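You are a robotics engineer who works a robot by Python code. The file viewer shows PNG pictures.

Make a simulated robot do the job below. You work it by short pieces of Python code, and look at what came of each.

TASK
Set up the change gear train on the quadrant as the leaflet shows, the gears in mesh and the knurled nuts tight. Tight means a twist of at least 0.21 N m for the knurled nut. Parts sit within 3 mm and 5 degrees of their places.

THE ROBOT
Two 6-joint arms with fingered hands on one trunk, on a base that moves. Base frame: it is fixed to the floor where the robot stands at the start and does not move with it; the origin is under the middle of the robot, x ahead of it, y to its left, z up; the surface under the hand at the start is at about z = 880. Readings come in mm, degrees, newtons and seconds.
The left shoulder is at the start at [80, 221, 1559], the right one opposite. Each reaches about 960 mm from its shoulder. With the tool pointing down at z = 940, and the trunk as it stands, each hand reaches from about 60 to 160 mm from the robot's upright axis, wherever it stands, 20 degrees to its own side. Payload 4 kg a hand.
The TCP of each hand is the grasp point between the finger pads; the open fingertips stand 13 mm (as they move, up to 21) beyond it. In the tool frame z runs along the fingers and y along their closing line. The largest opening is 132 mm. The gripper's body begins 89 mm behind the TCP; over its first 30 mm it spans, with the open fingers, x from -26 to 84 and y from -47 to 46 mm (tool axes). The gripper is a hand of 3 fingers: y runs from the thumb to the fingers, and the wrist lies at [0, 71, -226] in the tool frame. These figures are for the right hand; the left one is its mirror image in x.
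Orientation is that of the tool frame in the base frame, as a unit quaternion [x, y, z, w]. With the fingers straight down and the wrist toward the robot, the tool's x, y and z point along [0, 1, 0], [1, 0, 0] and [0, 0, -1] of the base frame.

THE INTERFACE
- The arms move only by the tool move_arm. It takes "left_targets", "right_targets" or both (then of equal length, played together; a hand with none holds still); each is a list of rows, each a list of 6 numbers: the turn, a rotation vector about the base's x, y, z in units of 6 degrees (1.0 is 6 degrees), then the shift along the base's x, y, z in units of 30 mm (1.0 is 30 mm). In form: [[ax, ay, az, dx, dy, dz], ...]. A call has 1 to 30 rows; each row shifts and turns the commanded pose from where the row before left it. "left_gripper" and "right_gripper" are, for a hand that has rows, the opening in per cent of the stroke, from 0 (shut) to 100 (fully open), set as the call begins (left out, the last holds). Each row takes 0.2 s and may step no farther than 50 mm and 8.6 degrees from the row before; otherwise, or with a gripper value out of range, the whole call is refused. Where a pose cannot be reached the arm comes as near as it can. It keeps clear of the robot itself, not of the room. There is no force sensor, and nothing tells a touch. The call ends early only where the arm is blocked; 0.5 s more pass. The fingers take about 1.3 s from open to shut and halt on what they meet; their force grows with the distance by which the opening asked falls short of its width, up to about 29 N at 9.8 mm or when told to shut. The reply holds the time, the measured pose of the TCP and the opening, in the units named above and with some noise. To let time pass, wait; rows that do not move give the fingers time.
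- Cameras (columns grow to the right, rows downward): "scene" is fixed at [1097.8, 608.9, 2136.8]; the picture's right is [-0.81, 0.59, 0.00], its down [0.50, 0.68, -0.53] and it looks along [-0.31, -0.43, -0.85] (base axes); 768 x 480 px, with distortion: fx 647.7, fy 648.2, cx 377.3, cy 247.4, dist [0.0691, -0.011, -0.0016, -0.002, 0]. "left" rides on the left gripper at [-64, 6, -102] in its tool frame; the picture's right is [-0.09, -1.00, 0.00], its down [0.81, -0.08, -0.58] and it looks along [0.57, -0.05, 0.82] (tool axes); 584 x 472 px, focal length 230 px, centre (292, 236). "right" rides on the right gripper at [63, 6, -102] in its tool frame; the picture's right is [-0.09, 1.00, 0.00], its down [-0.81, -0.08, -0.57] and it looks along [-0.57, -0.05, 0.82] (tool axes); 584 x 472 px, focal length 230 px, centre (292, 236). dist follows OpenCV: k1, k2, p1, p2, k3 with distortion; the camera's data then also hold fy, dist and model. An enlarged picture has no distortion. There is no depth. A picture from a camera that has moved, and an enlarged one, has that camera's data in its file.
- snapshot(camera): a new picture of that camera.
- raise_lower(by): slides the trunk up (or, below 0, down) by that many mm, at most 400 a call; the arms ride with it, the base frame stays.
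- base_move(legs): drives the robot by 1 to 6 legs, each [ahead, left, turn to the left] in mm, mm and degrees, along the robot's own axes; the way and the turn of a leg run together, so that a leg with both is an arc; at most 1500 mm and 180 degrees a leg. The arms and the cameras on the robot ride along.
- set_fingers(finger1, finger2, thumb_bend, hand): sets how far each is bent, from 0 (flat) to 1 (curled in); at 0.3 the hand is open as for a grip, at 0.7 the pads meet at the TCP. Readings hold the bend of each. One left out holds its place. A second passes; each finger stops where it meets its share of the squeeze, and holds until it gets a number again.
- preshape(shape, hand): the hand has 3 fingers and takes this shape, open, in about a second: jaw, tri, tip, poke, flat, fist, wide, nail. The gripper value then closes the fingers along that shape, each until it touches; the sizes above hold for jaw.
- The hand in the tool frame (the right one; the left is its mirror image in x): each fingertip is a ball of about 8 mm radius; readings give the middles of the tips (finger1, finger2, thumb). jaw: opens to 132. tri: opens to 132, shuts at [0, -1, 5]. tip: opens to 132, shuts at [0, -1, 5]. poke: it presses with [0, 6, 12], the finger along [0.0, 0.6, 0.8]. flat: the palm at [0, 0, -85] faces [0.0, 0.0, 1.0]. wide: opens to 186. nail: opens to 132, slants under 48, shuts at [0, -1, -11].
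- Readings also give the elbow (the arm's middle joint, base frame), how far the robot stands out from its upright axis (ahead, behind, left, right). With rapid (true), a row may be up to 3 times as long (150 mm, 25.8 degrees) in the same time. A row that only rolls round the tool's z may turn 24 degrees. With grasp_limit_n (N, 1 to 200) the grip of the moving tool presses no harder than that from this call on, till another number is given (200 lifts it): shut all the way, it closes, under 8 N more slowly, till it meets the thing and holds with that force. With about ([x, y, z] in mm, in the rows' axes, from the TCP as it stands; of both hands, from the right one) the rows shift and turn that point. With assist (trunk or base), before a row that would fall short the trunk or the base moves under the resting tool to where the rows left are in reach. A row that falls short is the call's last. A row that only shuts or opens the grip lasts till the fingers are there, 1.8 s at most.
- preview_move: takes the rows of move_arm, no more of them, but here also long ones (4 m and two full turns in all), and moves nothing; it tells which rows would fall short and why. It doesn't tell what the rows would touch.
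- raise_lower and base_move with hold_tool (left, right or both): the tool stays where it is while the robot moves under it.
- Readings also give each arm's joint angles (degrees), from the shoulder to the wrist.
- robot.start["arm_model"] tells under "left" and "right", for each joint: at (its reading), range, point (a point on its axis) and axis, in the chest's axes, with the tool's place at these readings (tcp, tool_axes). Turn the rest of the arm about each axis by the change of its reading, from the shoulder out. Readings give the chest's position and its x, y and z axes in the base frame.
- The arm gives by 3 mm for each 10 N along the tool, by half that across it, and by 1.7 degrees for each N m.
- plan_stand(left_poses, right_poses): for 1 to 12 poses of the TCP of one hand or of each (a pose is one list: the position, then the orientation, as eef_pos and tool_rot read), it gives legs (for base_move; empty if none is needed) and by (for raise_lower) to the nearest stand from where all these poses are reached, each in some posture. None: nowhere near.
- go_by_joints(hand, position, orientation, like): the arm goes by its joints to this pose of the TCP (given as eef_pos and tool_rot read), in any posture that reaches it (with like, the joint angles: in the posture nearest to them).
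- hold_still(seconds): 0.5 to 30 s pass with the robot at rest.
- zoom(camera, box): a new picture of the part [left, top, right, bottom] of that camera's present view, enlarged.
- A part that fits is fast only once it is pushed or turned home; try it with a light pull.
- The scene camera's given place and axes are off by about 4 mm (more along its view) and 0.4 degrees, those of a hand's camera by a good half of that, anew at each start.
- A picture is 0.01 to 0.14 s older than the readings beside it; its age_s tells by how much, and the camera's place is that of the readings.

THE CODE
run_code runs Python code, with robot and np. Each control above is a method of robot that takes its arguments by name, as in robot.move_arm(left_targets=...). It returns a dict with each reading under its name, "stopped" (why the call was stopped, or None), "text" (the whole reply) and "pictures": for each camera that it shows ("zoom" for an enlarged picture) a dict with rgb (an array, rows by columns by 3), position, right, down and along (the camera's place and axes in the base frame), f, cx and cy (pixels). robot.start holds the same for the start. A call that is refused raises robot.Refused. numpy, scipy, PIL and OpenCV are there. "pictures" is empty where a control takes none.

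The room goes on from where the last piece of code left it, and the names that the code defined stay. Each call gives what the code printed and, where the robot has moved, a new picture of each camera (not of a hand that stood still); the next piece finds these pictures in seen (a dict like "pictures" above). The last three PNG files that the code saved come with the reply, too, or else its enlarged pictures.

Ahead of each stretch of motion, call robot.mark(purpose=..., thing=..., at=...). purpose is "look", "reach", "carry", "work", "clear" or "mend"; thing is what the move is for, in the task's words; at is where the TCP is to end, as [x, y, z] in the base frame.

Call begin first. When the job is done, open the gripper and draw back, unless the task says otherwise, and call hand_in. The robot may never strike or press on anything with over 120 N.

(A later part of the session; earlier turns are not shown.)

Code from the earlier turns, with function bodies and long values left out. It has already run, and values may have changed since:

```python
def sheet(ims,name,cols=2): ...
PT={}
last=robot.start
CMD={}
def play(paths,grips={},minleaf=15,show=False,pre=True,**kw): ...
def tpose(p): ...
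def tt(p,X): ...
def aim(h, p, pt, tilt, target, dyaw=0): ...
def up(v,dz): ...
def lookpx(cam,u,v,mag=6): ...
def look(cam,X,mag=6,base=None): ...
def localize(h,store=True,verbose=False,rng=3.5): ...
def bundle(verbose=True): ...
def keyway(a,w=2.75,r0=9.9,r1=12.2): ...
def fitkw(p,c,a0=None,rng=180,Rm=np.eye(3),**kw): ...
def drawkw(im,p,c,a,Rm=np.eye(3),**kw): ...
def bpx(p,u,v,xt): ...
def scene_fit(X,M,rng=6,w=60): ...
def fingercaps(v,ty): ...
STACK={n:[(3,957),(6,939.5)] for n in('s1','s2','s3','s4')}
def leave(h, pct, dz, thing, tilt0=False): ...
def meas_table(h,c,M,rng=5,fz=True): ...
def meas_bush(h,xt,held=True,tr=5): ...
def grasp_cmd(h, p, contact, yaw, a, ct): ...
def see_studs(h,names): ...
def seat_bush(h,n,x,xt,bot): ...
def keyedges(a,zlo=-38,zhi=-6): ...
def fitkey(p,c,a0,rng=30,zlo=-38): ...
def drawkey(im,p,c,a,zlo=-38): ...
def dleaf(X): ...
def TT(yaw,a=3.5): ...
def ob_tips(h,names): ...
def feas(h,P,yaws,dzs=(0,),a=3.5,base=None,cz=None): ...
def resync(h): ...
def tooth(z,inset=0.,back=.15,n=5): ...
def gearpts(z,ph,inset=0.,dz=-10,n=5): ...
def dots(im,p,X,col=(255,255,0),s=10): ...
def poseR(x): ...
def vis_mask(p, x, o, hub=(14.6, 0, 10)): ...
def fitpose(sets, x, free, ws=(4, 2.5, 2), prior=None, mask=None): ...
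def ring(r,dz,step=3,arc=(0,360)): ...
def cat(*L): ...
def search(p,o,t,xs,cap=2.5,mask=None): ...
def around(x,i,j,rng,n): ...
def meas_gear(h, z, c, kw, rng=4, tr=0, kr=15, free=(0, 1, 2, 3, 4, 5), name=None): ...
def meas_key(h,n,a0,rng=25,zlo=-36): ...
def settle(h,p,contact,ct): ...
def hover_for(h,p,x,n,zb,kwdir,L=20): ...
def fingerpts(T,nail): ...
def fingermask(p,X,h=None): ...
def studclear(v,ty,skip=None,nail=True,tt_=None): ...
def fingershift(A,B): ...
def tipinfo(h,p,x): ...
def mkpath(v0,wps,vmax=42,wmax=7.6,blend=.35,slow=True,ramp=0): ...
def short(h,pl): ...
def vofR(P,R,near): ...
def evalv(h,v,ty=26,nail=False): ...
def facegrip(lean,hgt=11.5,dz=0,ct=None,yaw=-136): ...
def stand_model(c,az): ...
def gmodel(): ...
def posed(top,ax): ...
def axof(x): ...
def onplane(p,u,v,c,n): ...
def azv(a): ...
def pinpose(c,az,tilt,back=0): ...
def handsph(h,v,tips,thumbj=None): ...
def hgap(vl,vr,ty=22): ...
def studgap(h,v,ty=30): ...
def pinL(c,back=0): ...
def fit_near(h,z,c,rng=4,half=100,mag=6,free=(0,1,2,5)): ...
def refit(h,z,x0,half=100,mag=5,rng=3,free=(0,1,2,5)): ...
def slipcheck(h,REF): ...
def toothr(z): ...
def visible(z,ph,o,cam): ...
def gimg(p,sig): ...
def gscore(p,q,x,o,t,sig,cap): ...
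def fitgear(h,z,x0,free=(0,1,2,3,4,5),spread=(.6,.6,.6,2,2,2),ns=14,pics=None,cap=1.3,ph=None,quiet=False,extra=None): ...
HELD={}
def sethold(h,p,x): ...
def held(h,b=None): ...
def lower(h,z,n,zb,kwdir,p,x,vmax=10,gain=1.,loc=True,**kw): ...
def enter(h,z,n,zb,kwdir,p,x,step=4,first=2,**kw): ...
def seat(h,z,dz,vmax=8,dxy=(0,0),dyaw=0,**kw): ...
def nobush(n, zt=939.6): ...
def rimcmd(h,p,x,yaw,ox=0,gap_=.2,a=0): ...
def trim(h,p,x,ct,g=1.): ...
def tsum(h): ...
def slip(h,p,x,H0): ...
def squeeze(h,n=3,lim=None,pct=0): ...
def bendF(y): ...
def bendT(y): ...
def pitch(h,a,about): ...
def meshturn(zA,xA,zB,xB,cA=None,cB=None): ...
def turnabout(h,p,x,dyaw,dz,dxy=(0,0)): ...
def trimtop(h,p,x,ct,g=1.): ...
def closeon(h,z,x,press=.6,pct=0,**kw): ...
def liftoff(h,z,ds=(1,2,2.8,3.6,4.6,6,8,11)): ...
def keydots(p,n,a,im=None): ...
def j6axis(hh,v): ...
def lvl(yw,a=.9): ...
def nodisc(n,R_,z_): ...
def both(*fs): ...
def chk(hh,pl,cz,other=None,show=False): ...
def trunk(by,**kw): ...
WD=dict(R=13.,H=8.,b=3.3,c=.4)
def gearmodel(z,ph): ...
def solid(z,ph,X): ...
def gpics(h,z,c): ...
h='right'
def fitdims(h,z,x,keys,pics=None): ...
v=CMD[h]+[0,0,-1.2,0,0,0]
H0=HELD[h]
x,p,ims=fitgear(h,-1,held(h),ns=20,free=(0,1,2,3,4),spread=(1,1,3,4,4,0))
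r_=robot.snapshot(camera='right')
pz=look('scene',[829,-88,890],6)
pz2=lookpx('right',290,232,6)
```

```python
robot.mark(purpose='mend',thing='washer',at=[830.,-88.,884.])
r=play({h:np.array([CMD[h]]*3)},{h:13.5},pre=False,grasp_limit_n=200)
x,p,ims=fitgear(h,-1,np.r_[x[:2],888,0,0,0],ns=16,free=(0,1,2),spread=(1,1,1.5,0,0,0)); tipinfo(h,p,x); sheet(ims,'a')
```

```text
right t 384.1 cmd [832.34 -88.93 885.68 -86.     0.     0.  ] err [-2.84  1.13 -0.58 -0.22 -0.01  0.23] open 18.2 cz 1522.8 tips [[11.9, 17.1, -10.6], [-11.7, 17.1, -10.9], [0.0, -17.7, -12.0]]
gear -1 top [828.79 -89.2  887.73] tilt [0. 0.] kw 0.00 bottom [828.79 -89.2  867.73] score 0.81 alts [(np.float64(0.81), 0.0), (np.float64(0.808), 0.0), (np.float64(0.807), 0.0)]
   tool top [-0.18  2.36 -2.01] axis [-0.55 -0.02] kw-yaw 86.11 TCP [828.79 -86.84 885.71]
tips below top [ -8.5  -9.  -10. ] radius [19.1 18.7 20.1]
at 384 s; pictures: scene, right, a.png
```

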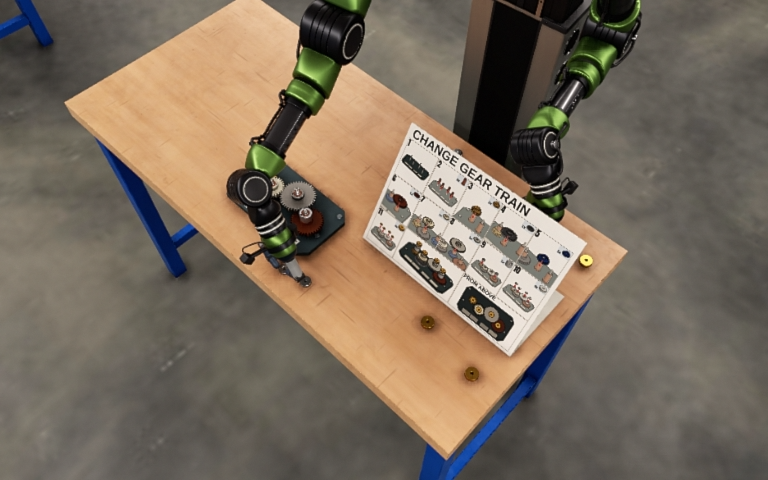

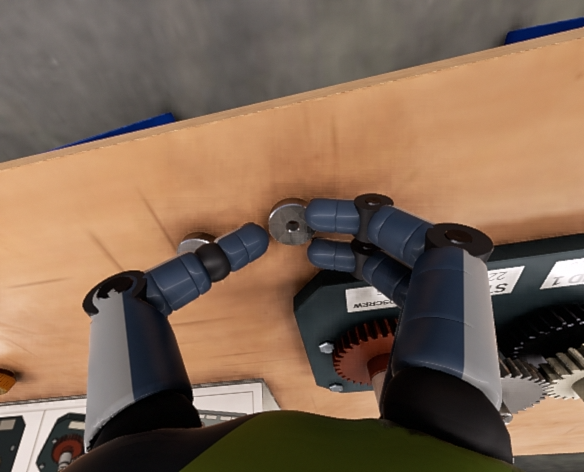

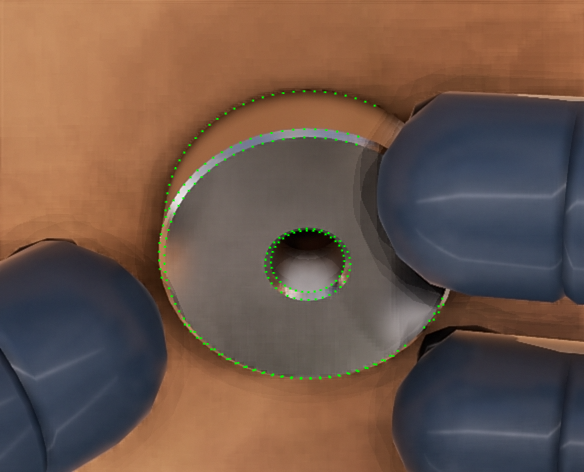

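```python
r=trimtop(h,p,x,[-.5,1.0,-4.4])
x,p,ims=fitgear(h,-1,x,ns=16,free=(0,1,2),spread=(1,1,1.,0,0,0)); tipinfo(h,p,x); sheet(ims,'a')
```

```text
trim [ 0.39 -1.33 -2.39]
right t 384.9 cmd [832.73 -90.26 883.28 -86.     0.     0.  ] err [-3.13  3.06 -0.48 -0.22 -0.01  0.23] open 18.8 cz 1522.8 tips [[12.1, 16.4, -12.2], [-12.1, 15.4, -12.4], [0.0, -17.7, -12.0]]
gear -1 top [828.27 -89.34 887.35] tilt [0. 0.] kw 0.00 bottom [828.27 -89.34 867.35] score 0.82 alts [(np.float64(0.815), 0.0), (np.float64(0.815), 0.0), (np.float64(0.815), 0.0)]
   tool top [-0.96  1.78 -2.98] axis [-0.32 -0.03] kw-yaw 86.20 TCP [829.09 -87.49 884.36]
tips below top [-9.1 -9.5 -9. ] radius [19.6 17.6 19.5]
at 385 s; pictures: scene, a.png
```

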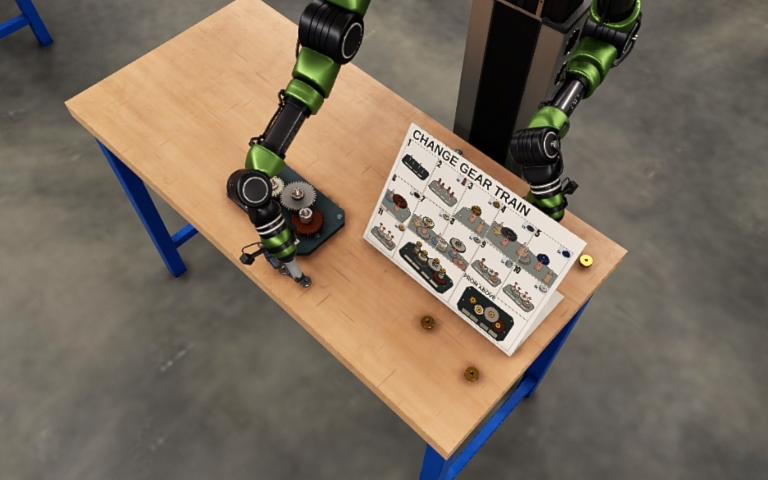

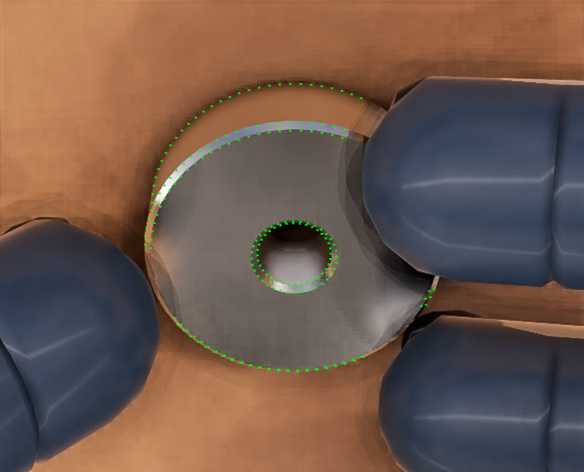

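```python
P,R=tpose(p); d=x[:3]-(P+R@np.array([-.6,-1.2,-4.2])); print(d)
r=play({h:np.array([CMD[h]+np.r_[d[:2]*.5,.5,0,0,0],CMD[h]+np.r_[d[:2],0,0,0,0],CMD[h]+np.r_[d[:2],-.3,0,0,0]])},{h:17},pre=False)
x,p,ims=fitgear(h,-1,x,ns=16,free=(0,1,2),spread=(1.5,1.5,1.,0,0,0)); tipinfo(h,p,x); sheet(ims,'a')
```

```text
[-0.17 -3.   -1.22]
right t 385.9 cmd [832.56 -93.26 882.98 -86.     0.     0.  ] err [-3.96  1.96 -1.18 -0.1  -0.01  0.34] open 22.7 cz 1522.7 tips [[11.9, 20.0, -10.4], [-11.7, 20.4, -10.6], [-0.2, -20.4, -11.7]]
gear -1 top [829.04 -90.63 886.81] tilt [0. 0.] kw 0.00 bottom [829.04 -90.63 866.81] score 0.83 alts [(np.float64(0.833), 0.0), (np.float64(0.833), 0.0), (np.float64(0.832), 0.0)]
   tool top [-0.14 -0.67 -5.22] axis [-0.43 -0.03] kw-yaw 86.13 TCP [829.19 -91.28 881.58]
tips below top [-5.1 -5.5 -6.5] radius [23.9 24.  19.7]
at 386 s; pictures: scene, right, a.png
```

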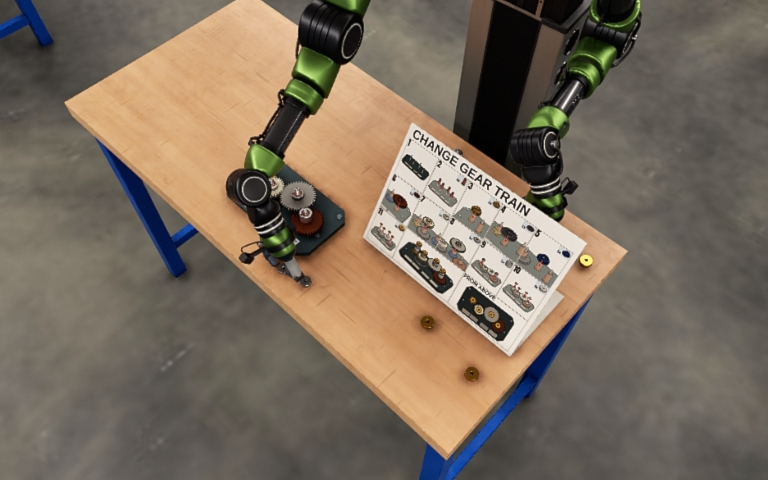

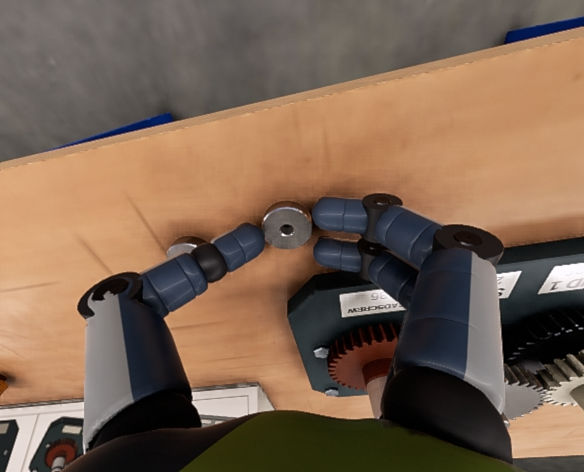

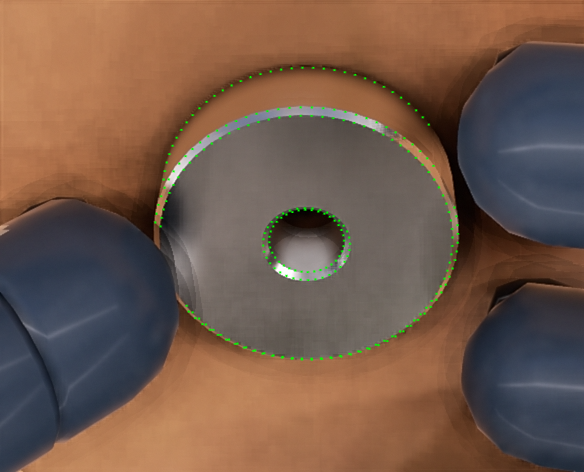

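```python
v=CMD[h]+[0,0,.6,0,0,0]
r=play({h:np.array([v]*4)},{h:0},pre=False); print(tsum(h))
x,p,ims=fitgear(h,-1,x,ns=16,free=(0,1,2,3,4),spread=(1.5,1.5,1,3,3,0)); tipinfo(h,p,x); sethold(h,p,x); sheet(ims,'a')
```

```text
right t 387.8 cmd [832.56 -93.26 883.58 -86.     0.     0.  ] err [-2.26  0.86 -0.98 -0.1   0.1   0.35] open 14.5 cz 1522.8 tips [[11.9, 16.6, -11.2], [-12.5, 14.9, -10.8], [-0.2, -15.6, -13.2]]
31.4
gear -1 top [829.82 -91.32 888.37] tilt [-3.51  1.  ] kw 0.00 bottom [829.48 -92.55 868.41] score 0.87 alts [(np.float64(0.871), 0.0), (np.float64(0.87), 0.1), (np.float64(0.87), 0.1)]
   tool top [-0.38 -0.81 -4.3 ] axis [ 0.82 -3.53] kw-yaw 86.19 TCP [830.23 -92.1  884.06]
tips below top [-6.  -5.3 -9.8] radius [21.6 20.2 14.2]
at 388 s; pictures: scene, right, a.png
```

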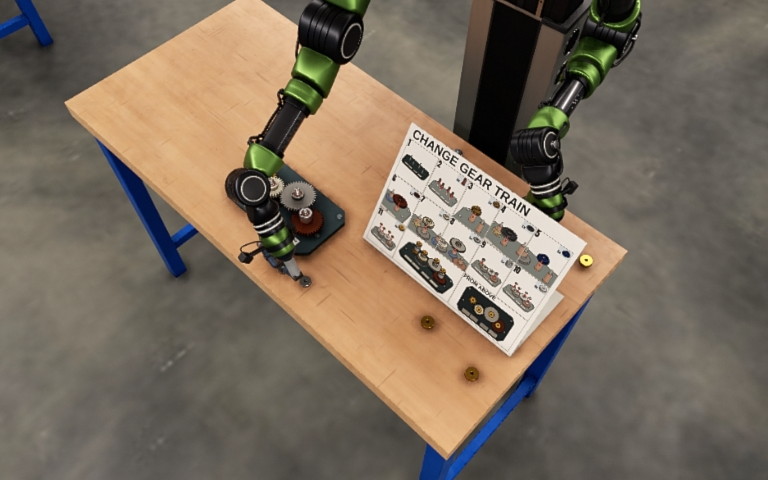

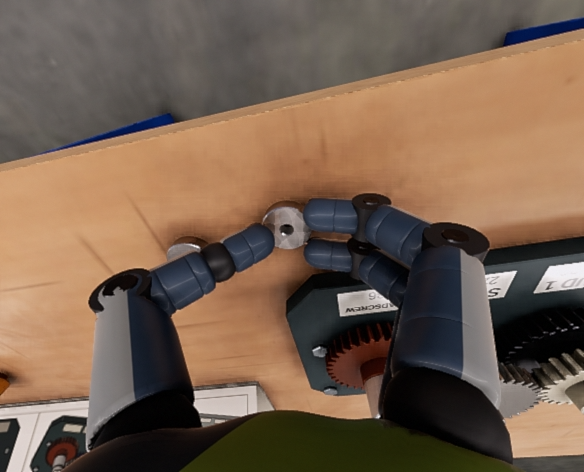

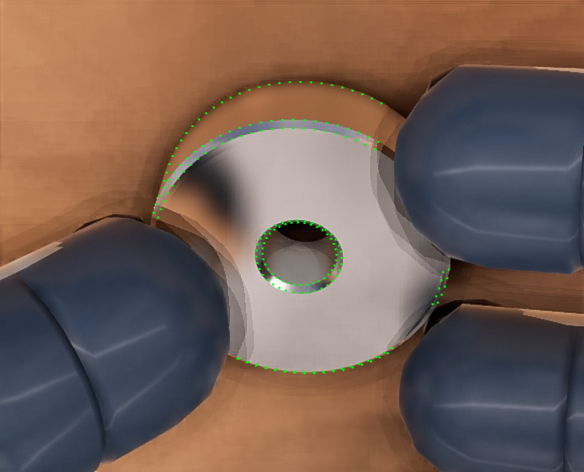

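```python
robot.mark(purpose='carry',thing='washer',at=[float(PT['s2'][0]),float(PT['s2'][1]),944.])
H0=HELD[h]
r=play({h:np.array([up(CMD[h],d) for d in (1.5,3,5,8)])},pre=False)
x,p,ims=fitgear(h,-1,held(h),ns=20,free=(0,1,2,3,4),spread=(1,1,3,4,4,0)); tipinfo(h,p,x); slip(h,p,x,H0); sheet(ims,'a')
```

```text
right t 389.3 cmd [832.56 -93.26 891.58 -86.     0.     0.  ] err [-3.86  1.66 -0.68 -0.22 -0.01  0.23] open 14.4 cz 1522.8 tips [[11.9, 15.4, -10.2], [-12.5, 14.9, -10.8], [-0.2, -15.6, -13.2]]
gear -1 top [827.86 -90.4  896.05] tilt [-2.83  1.66] kw -0.02 bottom [827.28 -91.39 876.09] score 0.85 alts [(np.float64(0.845), 0.0), (np.float64(0.845), 0.0), (np.float64(0.845), 0.0)]
   tool top [ 0.08 -0.79 -4.87] axis [ 1.41 -2.75] kw-yaw 86.19 TCP [827.79 -91.19 891.19]
tips below top [-4.8 -4.9 -9. ] radius [20.2 20.4 14.4]
slip [ 0.47  0.02 -0.57] [ 0.78 -0.59  0.02] sum 30.8 14.4
at 389 s; pictures: scene, right, a.png
```

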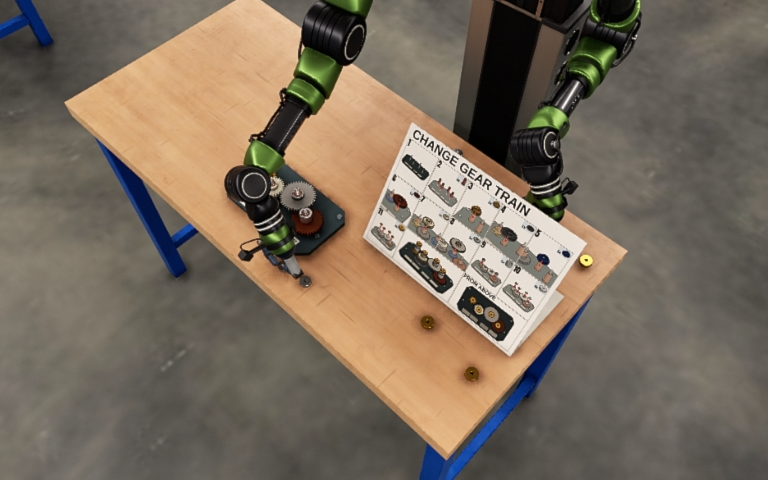

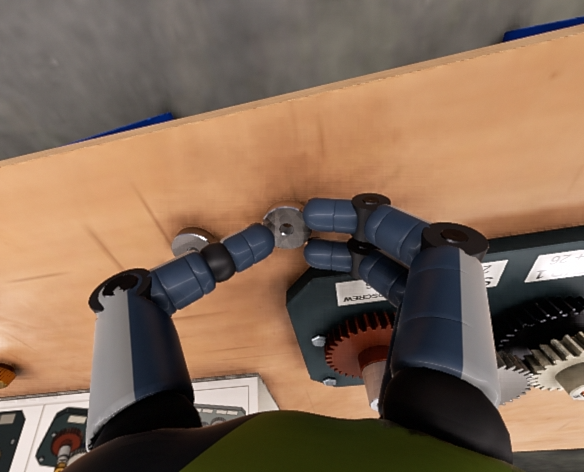

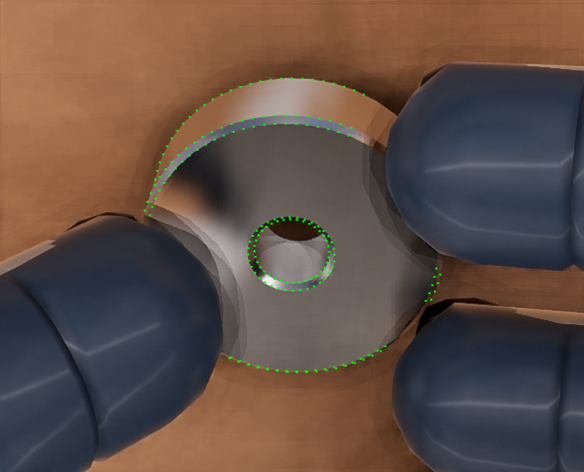

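```python
def fitw(h,z=-1,x0=None,n=2,extra=None,ns=8,quiet=False):
    xs=[]
    for i in range(n):
        x,p,ims=fitgear(h,z,held(h) if x0 is None else x0,ns=ns,free=(0,1,2,3,4),spread=(.7,.7,1,2.5,2.5,0),extra=extra,quiet=quiet or i>0); xs.append(x)
    return np.mean(xs,0),p,ims
def hov(h,p,x,n,zb,dyaw=0,L=8):
    bot=x[:3]+poseR(x)@[0,0,-L]; return aim(h,p,bot,x[3:5],[*PT[n][:2],zb],dyaw)
def off(x,n,L=8):
    bot=x[:3]+poseR(x)@[0,0,-L]; print('bottom offset',(bot[:2]-PT[n][:2]).round(2),'z %.1f'%bot[2],'tilt',x[3:5].round(2)); return bot
sethold(h,p,x); H0=HELD[h]
v=hov(h,p,x,'s1',964,-14)
pl=mkpath(CMD[h],[[828,-105,945,-87],[800,-190,978,-93,*v[4:]*.6],v],vmax=32,ramp=2); short(h,pl); print(v)
r=play({h:pl})
localize(h); x,p,ims=fitw(h); slip(h,p,x,H0); off(x,'s1'); sheet(ims,'a')
```

```text
12 rows; min margin 21 min leaf 154 gap 321
[ 734.86 -322.02  967.5  -100.      2.35   -2.3 ]
right t 392.1 cmd [ 734.86 -322.02  967.5  -100.      2.35   -2.3 ] err [-3.66  0.12  0.6   0.24  0.11  0.13] open 14.0 cz 1523.2 tips [[11.9, 15.4, -10.2], [-12.1, 13.3, -10.9], [-0.2, -15.6, -13.2]]
localize right n 12 dv [ 0.23 -0.9  -2.16  0.03 -0.07  0.04] px {'l0a': 0.4, 'l1a': 0.2, 'l1b': 0.3, 'l2a': 0.1, 'l2b': 0.1, 'l2c': 0.2, 'l2d': 0.1, 'l4c': 0.2, 'l4d': 0.5, 'l4a': 0.1, 'l4b': 0.2, 'bolt4': 0.5}
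gear -1 top [ 733.11 -321.71  974.45] tilt [0.62 0.19] kw -13.63 bottom [ 733.05 -321.49  954.45] score 0.86 alts [(np.float64(0.862), 0.0), (np.float64(0.862), 0.0), (np.float64(0.862), 0.0)]
   tool top [ 0.62 -0.76 -4.73] axis [ 1.98 -2.27] kw-yaw 86.17 TCP [ 732.55 -322.15  969.67]
slip [0.51 0.02 0.17] [ 0.76 -0.6   0.05] sum 30.0 14.0
bottom offset [ 2.93 -2.18] z 966.4 tilt [0.9  0.17]
at 392 s; pictures: scene, right, a.png
```

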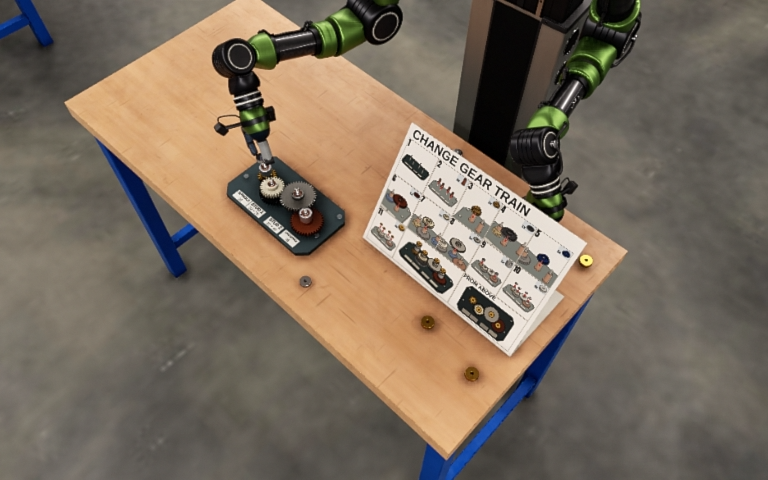

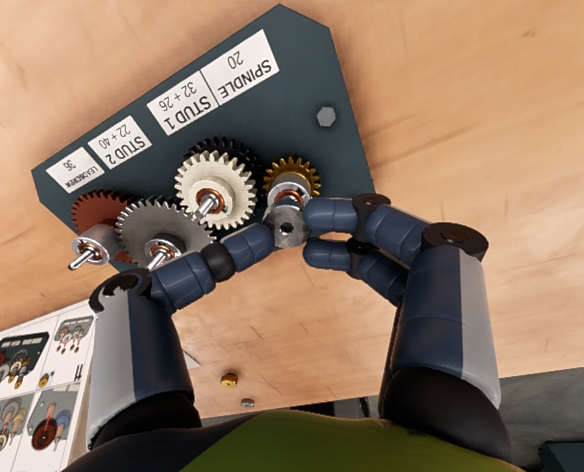

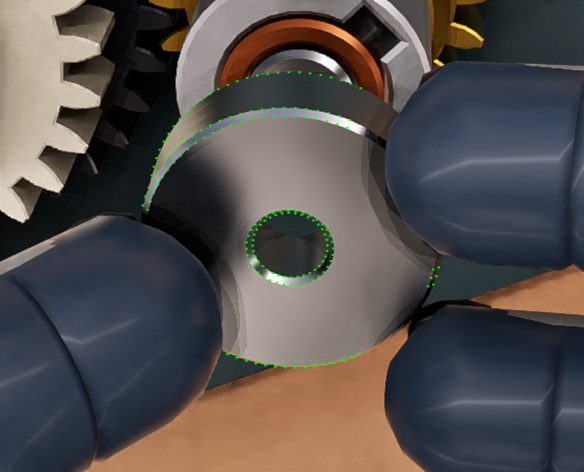

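```python
def shiftto(h,x,n,zb,L=8,vmax=6,gain=1.,first=None):
    bot=x[:3]+poseR(x)@[0,0,-L]; d=np.r_[(PT[n][:2]-bot[:2])*gain,zb-bot[2]]; v=CMD[h]+np.r_[d,0,0,0]
    if first is None: pl=mkpath(CMD[h],[v],vmax=vmax,slow=False)
    else: w=v.copy(); w[2]=CMD[h][2]-first; pl=np.r_[[w],mkpath(w,[v],vmax=vmax,slow=False)]
    return play({h:pl},pre=False)
sethold(h,p,x); H0=HELD[h]
r=shiftto(h,x,'s1',959.5)
localize(h); x,p,ims=fitw(h); slip(h,p,x,H0); off(x,'s1'); sheet(ims,'a')
```

```text
right t 393.0 cmd [ 731.93 -319.84  960.58 -100.      2.35   -2.3 ] err [-3.53  0.24  1.82  0.13 -0.    0.14] open 14.0 cz 1523.2 tips [[11.9, 15.4, -10.2], [-12.1, 13.3, -10.9], [-0.2, -15.6, -13.2]]
localize right n 11 dv [ 0.21 -0.94 -1.55  0.02  0.   -0.05] px {'l0a': 0.2, 'l1a': 0.3, 'l1b': 0.3, 'l2a': 0.1, 'l2b': 0.1, 'l2c': 0.1, 'l2d': 0.1, 'l4c': 0.3, 'l4d': 0.2, 'l4a': 0.4, 'l4b': 0.3}
gear -1 top [ 729.83 -320.22  966.66] tilt [0.45 0.14] kw -13.73 bottom [ 729.78 -320.06  946.66] score 0.88 alts [(np.float64(0.88), 0.0), (np.float64(0.88), 0.0), (np.float64(0.88), 0.0)]
   tool top [ 0.64 -0.77 -4.8 ] axis [ 1.9  -2.28] kw-yaw 86.17 TCP [ 729.25 -320.67  961.82]
slip [ 0.03  0.   -0.09] [-0.29  0.1  -0.01] sum 30.0 14.0
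bottom offset [-0.34 -0.76] z 958.7 tilt [0.46 0.15]
at 393 s; pictures: scene, right, a.png
```

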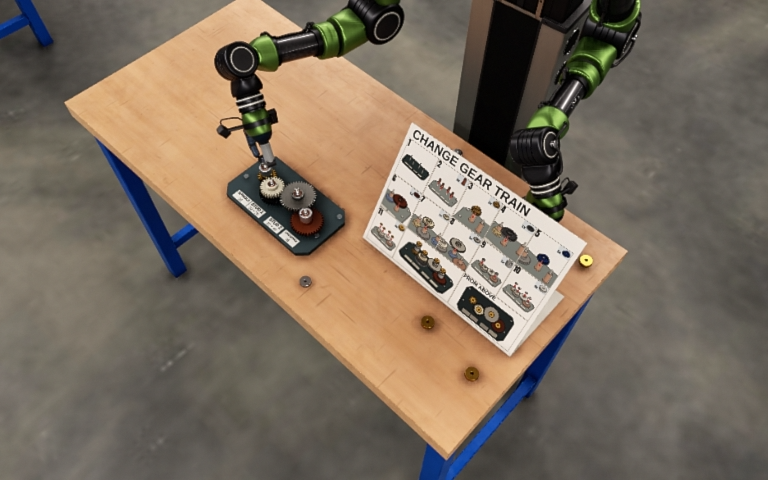

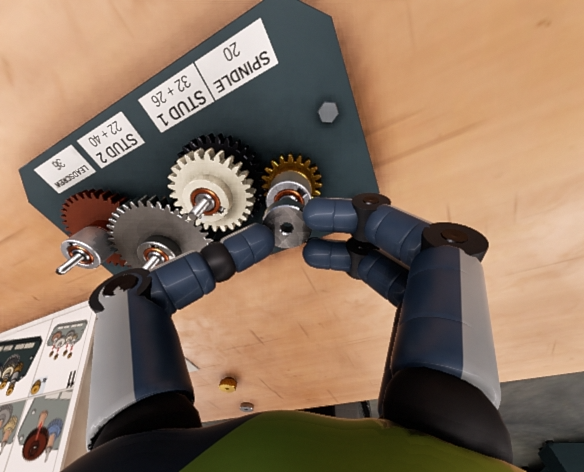

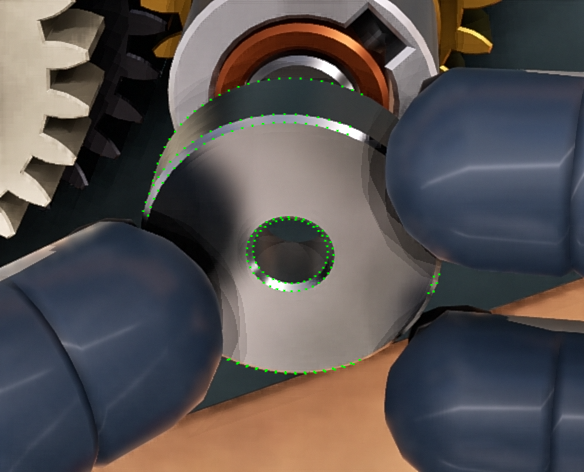

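```python
sethold(h,p,x); H0=HELD[h]
r=shiftto(h,x,'s1',950,vmax=2.5,first=.5)
localize(h); x,p,ims=fitw(h,extra=nobush('s1')); slip(h,p,x,H0); off(x,'s1'); sheet(ims,'a')
```

```text
right t 394.9 cmd [ 732.27 -319.08  951.93 -100.      2.35   -2.3 ] err [-3.17  0.18 -0.13  0.13  0.11  0.13] open 14.0 cz 1523.2 tips [[11.9, 15.4, -10.2], [-12.1, 13.3, -10.9], [-0.2, -15.6, -13.2]]
localize right n 11 dv [ 0.97 -1.71 -0.73  0.02 -0.04  0.01] px {'l0a': 0.1, 'l1a': 0.4, 'l1b': 0.3, 'l2a': 0.1, 'l2b': 0.1, 'l2c': 0.1, 'l2d': 0.0, 'l4c': 0.2, 'l4d': 0.5, 'l4a': 0.3, 'l4b': 0.3}
gear -1 top [ 730.69 -319.14  957.41] tilt [0.11 0.19] kw -13.71 bottom [ 730.62 -319.1   937.42] score 0.94 alts [(np.float64(0.935), 0.0), (np.float64(0.935), 0.6), (np.float64(0.935), 0.6)]
   tool top [ 0.63 -0.7  -4.79] axis [ 1.89 -2.63] kw-yaw 86.17 TCP [ 730.12 -319.52  952.58]
slip [-0.    0.06 -0.  ] [-0.36  0.03 -0.01] sum 30.0 14.0
bottom offset [0.51 0.27] z 949.4 tilt [0.11 0.18]
at 395 s; pictures: scene, right, a.png
```

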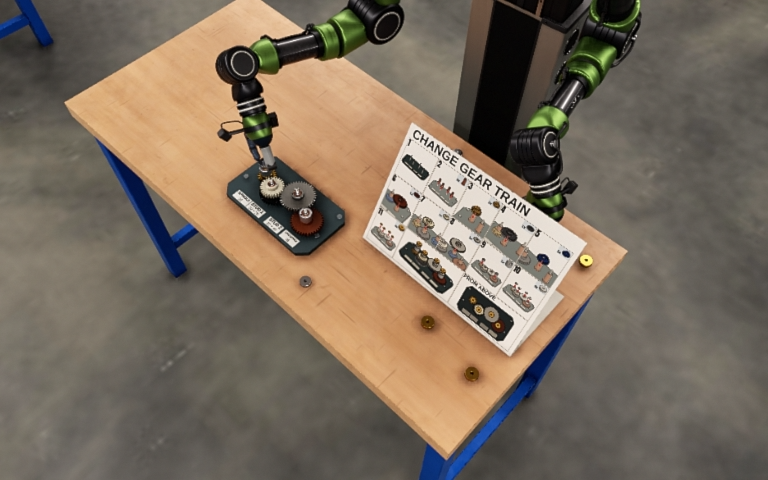

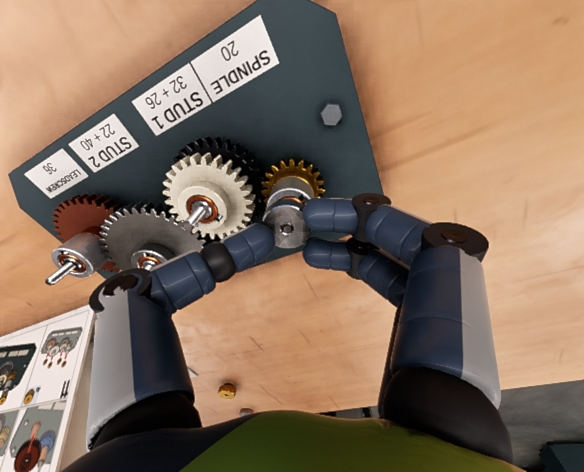

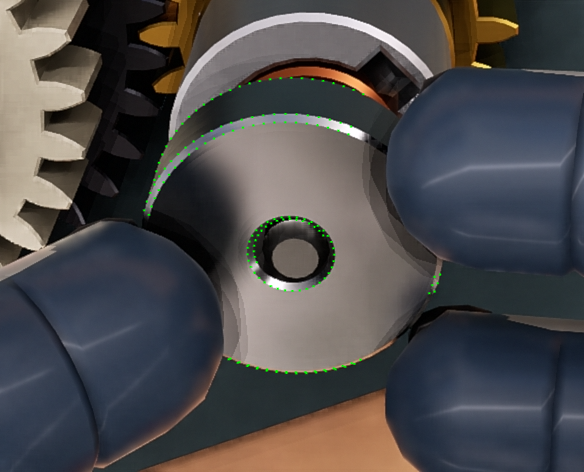

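```python
r=play({h:mkpath(CMD[h],[CMD[h]+[-.3,-.1,-9.7,0,0,0]],vmax=4,slow=False)},pre=False)
def letgo(h,pct,dz,thing,vmax=18,n0=2):
    v1=up(CMD[h],dz); v1[4:]=0
    robot.mark(purpose='clear',thing=thing,at=[float(a) for a in v1[:3]])
    return play({h:np.r_[[CMD[h]]*n0,mkpath(CMD[h],[v1],vmax=vmax,slow=False)]},{h:pct},pre=False)
r=letgo(h,19,28,'washer')
localize(h); y_,p,i1=fitw(h,x0=np.r_[PT['s1'][:2],947.6,0,0,0],extra=nobush('s1'),n=1); off(y_,'s1')
robot.mark(purpose='reach',thing='washer',at=[811.,-35.6,883.])
pl=mkpath(CMD[h],[[790,-170,975,-106],[813,-50,945,-112],[814,-37,905,-112]],vmax=40); short(h,pl)
r=play({h:pl})
x,p,ims=fitgear(h,-1,[811,-35.6,888,0,0,0],free=(0,1,2),spread=(2,2,1,0,0,0),ns=12)
sheet(i1+ims,'a')
```

```text
right t 395.9 cmd [ 731.97 -319.18  942.23 -100.      2.35   -2.3 ] err [-3.47  0.68  1.97  0.13 -0.    0.14] open 13.7 cz 1522.6 tips [[11.9, 15.4, -10.2], [-12.0, 14.6, -9.9], [-0.2, -15.6, -13.2]]
right t 398.0 cmd [ 731.97 -319.18  970.23 -100.      0.      0.  ] err [-4.27  0.48 -1.33  0.24  0.    0.  ] open 24.9 cz 1522.3 tips [[11.7, 21.5, -10.8], [-12.1, 21.6, -9.9], [0.0, -20.4, -11.9]]
localize right n 12 dv [ 0.24 -0.56 -1.69  0.04 -0.03  0.05] px {'l0a': 0.3, 'l1a': 0.3, 'l1b': 0.2, 'l2a': 0.2, 'l2b': 0.3, 'l2c': 0.2, 'l2d': 0.1, 'l4c': 0.2, 'l4d': 0.6, 'l4a': 0.2, 'l4b': 0.2, 'bolt4': 0.5}
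gear -1 top [ 730.32 -318.83  947.44] tilt [-0.3   0.49] kw 0.00 bottom [ 730.15 -318.94  927.45] score 0.87 alts [(np.float64(0.873), 0.3), (np.float64(0.873), 0.2), (np.float64(0.869), 0.4)]
   tool top [ 0.71 -0.28 22.44] axis [ 0.32 -0.38] kw-yaw 99.86 TCP [ 729.62 -319.    969.88]
bottom offset [0.11 0.51] z 939.4 tilt [-0.3   0.49]
10 rows; min margin 22 min leaf 109 gap 286
right t 401.3 cmd [ 814.  -37.  905. -112.    0.    0.] err [-3.2   1.5   1.3   0.1  -0.04 -0.22] open 24.9 cz 1523.4 tips [[11.7, 21.5, -10.8], [-12.1, 21.6, -9.9], [0.0, -20.4, -11.9]]
gear -1 top [807.79 -33.29 887.82] tilt [0. 0.] kw 0.00 bottom [807.79 -33.29 867.82] score 0.89 alts [(np.float64(0.891), 0.0), (np.float64(0.891), 0.0), (np.float64(0.891), 0.0)]
   tool top [-2.4  -0.56 18.8 ] axis [ 0.16 -0.05] kw-yaw 112.06 TCP [809.74 -34.71 906.63]
at 401 s; pictures: scene, right, a.png
```

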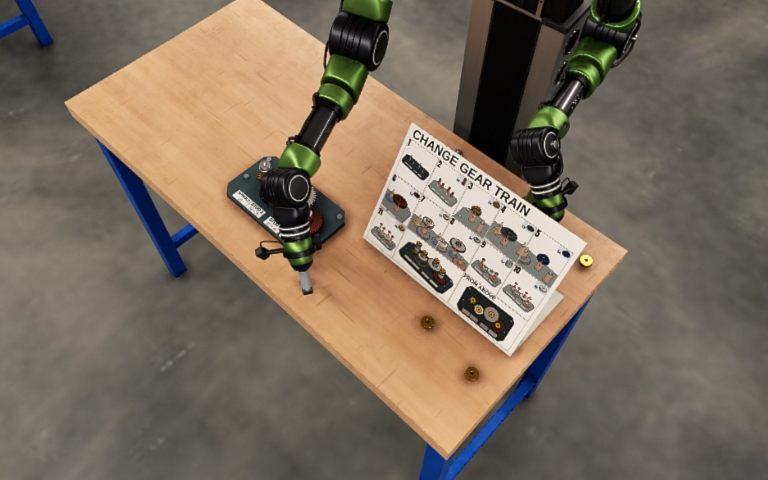

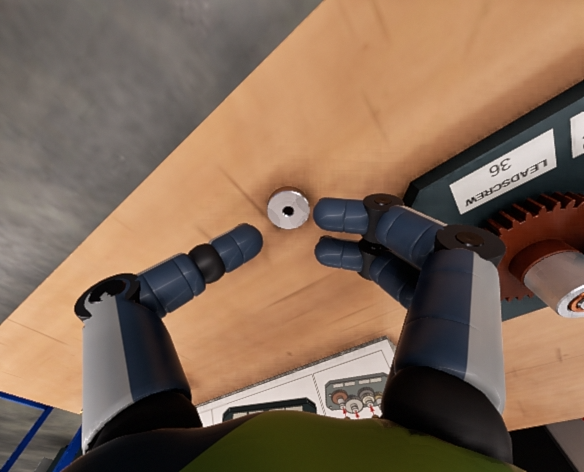

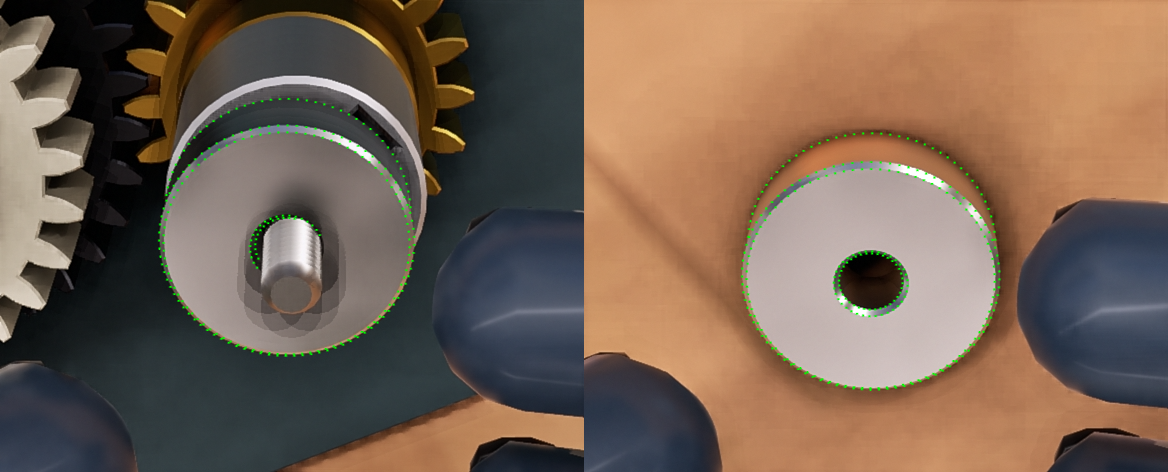

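```python
STACK['s1']+=[(13,947.6)]
v=grasp_cmd(h,p,x[:3],-112,0,[-.2,-.8,-4.6])
r=play({h:mkpath(CMD[h],[v+[0,0,8,0,0,0],v],vmax=9)},pre=False)
x,p,ims=fitgear(h,-1,x,ns=12,free=(0,1,2),spread=(1.5,1.5,1,0,0,0)); tipinfo(h,p,x); sheet(ims,'a')
```

```text
right t 402.6 cmd [ 811.93  -36.4   881.59 -112.      0.     -0.  ] err [-2.63  0.8   0.31  0.1  -0.04 -0.22] open 24.9 cz 1523.4 tips [[11.7, 21.5, -10.8], [-12.1, 21.6, -9.9], [0.0, -20.4, -11.9]]
gear -1 top [809.25 -34.04 887.81] tilt [0. 0.] kw 0.00 bottom [809.25 -34.04 867.81] score 0.88 alts [(np.float64(0.882), 0.0), (np.float64(0.882), 0.0), (np.float64(0.882), 0.0)]
   tool top [ 0.16 -0.97 -4.92] axis [ 0.02 -0.08] kw-yaw 112.06 TCP [808.74 -34.87 882.88]
tips below top [-5.8 -4.9 -7. ] radius [25.3 25.7 19.4]
at 403 s; pictures: scene, right, a.png
```

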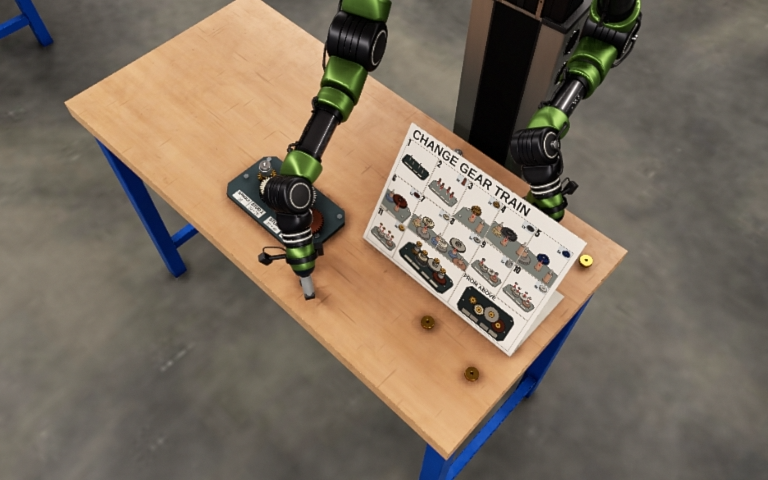

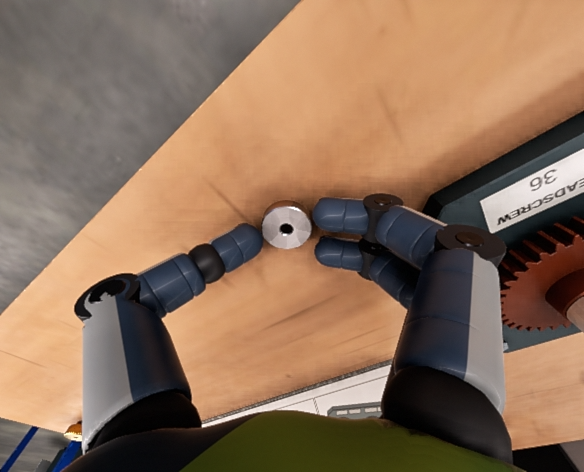

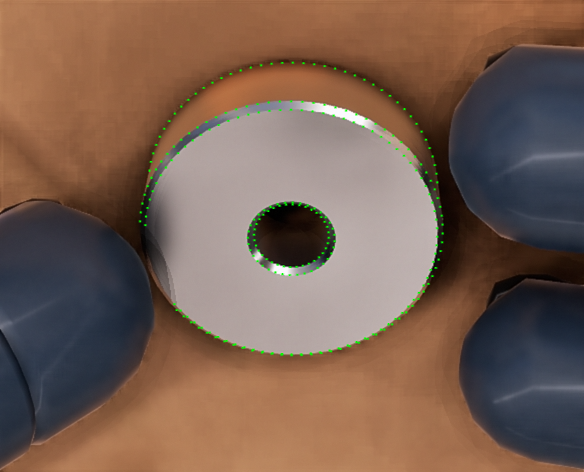

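```python
def pickw(h,x,at):
    r=play({h:np.array([CMD[h]]*3)},{h:0},pre=False,grasp_limit_n=200); print(tsum(h))
    x,p,ims=fitgear(h,-1,x,ns=12,free=(0,1,2,3,4),spread=(1.5,1.5,1,3,3,0)); tipinfo(h,p,x); sethold(h,p,x); H0=HELD[h]
    if not 11<last[h+'_opening']<17.5: print('odd opening'); return x,p,ims
    robot.mark(purpose='carry',thing='washer',at=[float(a) for a in at])
    r=play({h:np.array([up(CMD[h],d) for d in (1.5,3.5,7,12)])},pre=False)
    x,p,i2=fitgear(h,-1,held(h),ns=16,free=(0,1,2,3,4),spread=(1,1,3,4,4,0)); tipinfo(h,p,x); slip(h,p,x,H0); return x,p,ims+i2
x,p,ims=pickw(h,x,[*PT['s2'][:2],943]); sheet(ims,'a')
```

```text
right t 404.3 cmd [ 811.93  -36.4   881.59 -112.      0.     -0.  ] err [-2.33 -0.1   1.21  0.1   0.05 -0.36] open 14.2 cz 1523.4 tips [[11.8, 15.9, -10.3], [-12.1, 15.3, -11.1], [-0.1, -14.8, -12.6]]
30.4
gear -1 top [809.   -34.73 887.62] tilt [-0.98  1.15] kw 0.00 bottom [808.6  -35.07 867.63] score 0.90 alts [(np.float64(0.896), 0.0), (np.float64(0.895), 0.1), (np.float64(0.895), 0.1)]
   tool top [-0.35 -0.58 -4.04] axis [ 0.91 -1.5 ] kw-yaw 111.94 TCP [809.13 -35.39 883.59]
tips below top [-6.  -6.5 -8.9] radius [20.5 20.  14. ]
right t 405.8 cmd [ 811.93  -36.4   893.59 -112.      0.     -0.  ] err [-3.03  2.2   0.41  0.1  -0.04 -0.22] open 13.7 cz 1523.4 tips [[11.8, 15.9, -10.3], [-12.1, 15.3, -11.1], [-0.1, -14.8, -12.6]]
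gear -1 top [808.58 -34.9  898.48] tilt [-0.53  0.55] kw -0.07 bottom [808.39 -35.09 878.49] score 0.89 alts [(np.float64(0.886), 0.0), (np.float64(0.886), 0.0), (np.float64(0.886), 0.0)]
   tool top [ 0.02 -0.59 -4.54] axis [ 0.45 -0.69] kw-yaw 111.94 TCP [808.36 -35.44 893.94]
tips below top [-5.7 -6.3 -8.2] radius [20.3 20.1 14.1]
slip [ 0.37 -0.01 -0.5 ] [0.8  0.46 0.  ] sum 30.4 13.7
at 406 s; pictures: scene, right, a.png
```

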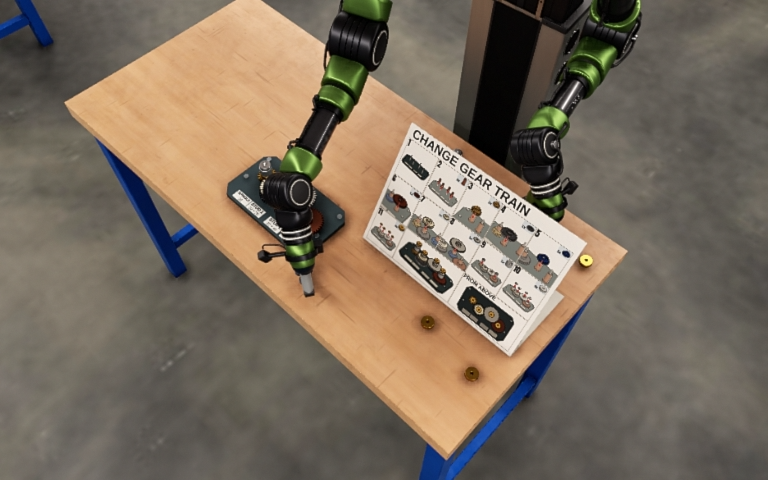

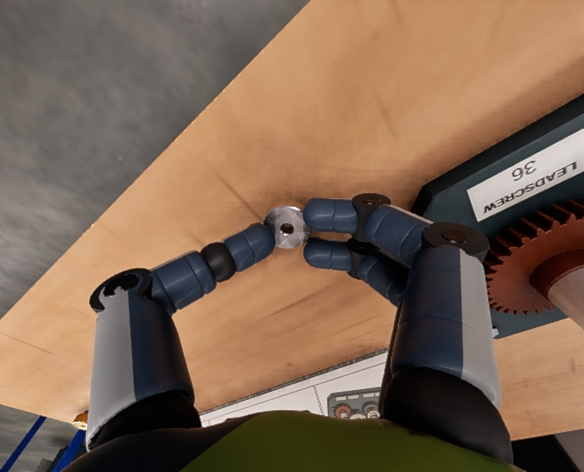

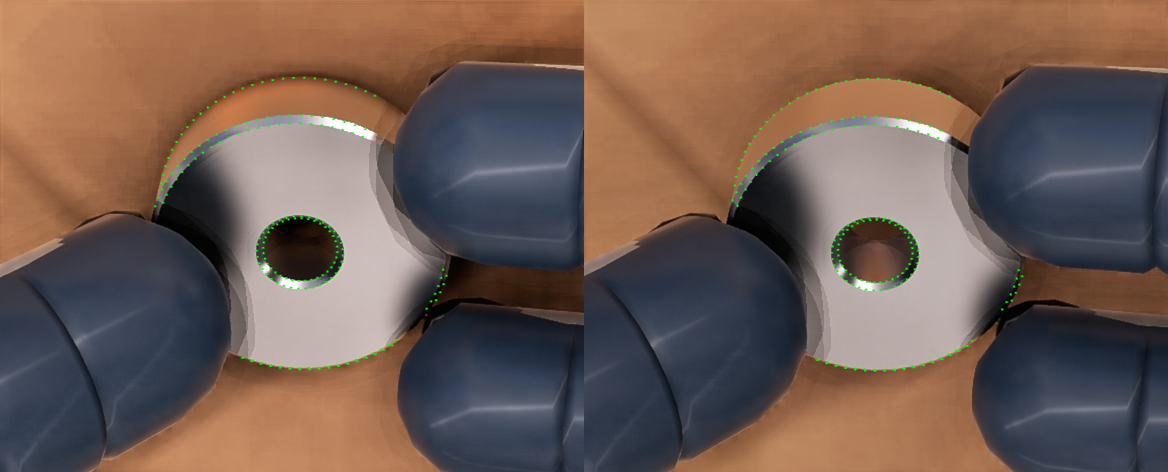

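```python
def carryw(h,x,p,n,wps,dyaw,zb=964,vmax=34):
    sethold(h,p,x); H0=HELD[h]; v=hov(h,p,x,n,zb,dyaw)
    pl=mkpath(CMD[h],[np.r_[w,v[4:]*.5] for w in wps]+[v],vmax=vmax,ramp=2); short(h,pl)
    r=play({h:pl})
    localize(h); x,p,ims=fitw(h); slip(h,p,x,H0); bot=off(x,n)
    assert abs(tt(p,x[:3])[2]-H0[0][2])<1.5 and bot[2]>959
    sethold(h,p,x); H0=HELD[h]
    r=shiftto(h,x,n,959.5)
    localize(h); x,p,i2=fitw(h); slip(h,p,x,H0); off(x,n); sethold(h,p,x); return x,p,ims+i2
x,p,ims=carryw(h,x,p,'s2',[[810,-55,945,-112],[790,-150,976,-110]],4); sheet(ims,'a')
```

```text
11 rows; min margin 30 min leaf 110 gap 286
right t 408.6 cmd [ 747.25 -270.41  967.1  -108.      0.57   -0.51] err [-3.45  3.41 -0.    0.05  0.14 -0.18] open 13.7 cz 1523.1 tips [[11.8, 15.9, -10.3], [-12.1, 15.3, -11.1], [-0.1, -14.8, -12.6]]
localize right n 12 dv [ 0.63 -2.04 -2.18  0.04 -0.    0.05] px {'l0a': 0.3, 'l1a': 0.2, 'l1b': 0.2, 'l2a': 0.1, 'l2b': 0.2, 'l2c': 0.2, 'l2d': 0.0, 'l4c': 0.3, 'l4d': 0.3, 'l4a': 0.1, 'l4b': 0.0, 'bolt': 0.1}
gear -1 top [ 745.57 -267.4   972.12] tilt [-0.55  0.22] kw 3.94 bottom [ 745.5  -267.59  952.13] score 0.90 alts [(np.float64(0.904), 0.0), (np.float64(0.904), 0.0), (np.float64(0.904), 0.0)]
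   tool top [ 0.17 -0.59 -4.42] axis [ 0.31 -1.37] kw-yaw 111.94 TCP [ 745.27 -267.85  967.7 ]
slip [0.15 0.   0.13] [-0.67  0.14 -0.01] sum 30.4 13.7
bottom offset [1.72 1.47] z 964.1 tilt [-0.55  0.22]
right t 409.4 cmd [ 745.53 -271.89  962.48 -108.      0.57   -0.51] err [-2.93  1.39 -1.78  0.05 -0.07 -0.03] open 13.7 cz 1523.1 tips [[11.8, 15.9, -10.3], [-12.1, 15.3, -11.1], [-0.1, -14.8, -12.6]]
localize right n 12 dv [ 0.92 -0.85 -1.16  0.03  0.01  0.03] px {'l0a': 0.2, 'l1a': 0.1, 'l1b': 0.2, 'l2a': 0.1, 'l2b': 0.1, 'l2c': 0.2, 'l2d': 0.1, 'l4c': 0.3, 'l4d': 0.3, 'l4a': 0.1, 'l4b': 0.1, 'bolt': 0.1}
gear -1 top [ 743.36 -270.3   966.83] tilt [-1.25  0.4 ] kw 3.89 bottom [ 743.22 -270.74  946.83] score 0.89 alts [(np.float64(0.892), 0.0), (np.float64(0.892), 0.1), (np.float64(0.892), 0.1)]
   tool top [ 0.19 -0.61 -4.47] axis [ 0.34 -2.04] kw-yaw 111.94 TCP [ 743.03 -270.77  962.35]
slip [ 0.02 -0.02 -0.06] [-0.69 -0.03 -0.  ] sum 30.4 13.7
bottom offset [-0.52 -1.53] z 958.8 tilt [-1.26  0.41]
at 409 s; pictures: scene, right, a.png
```

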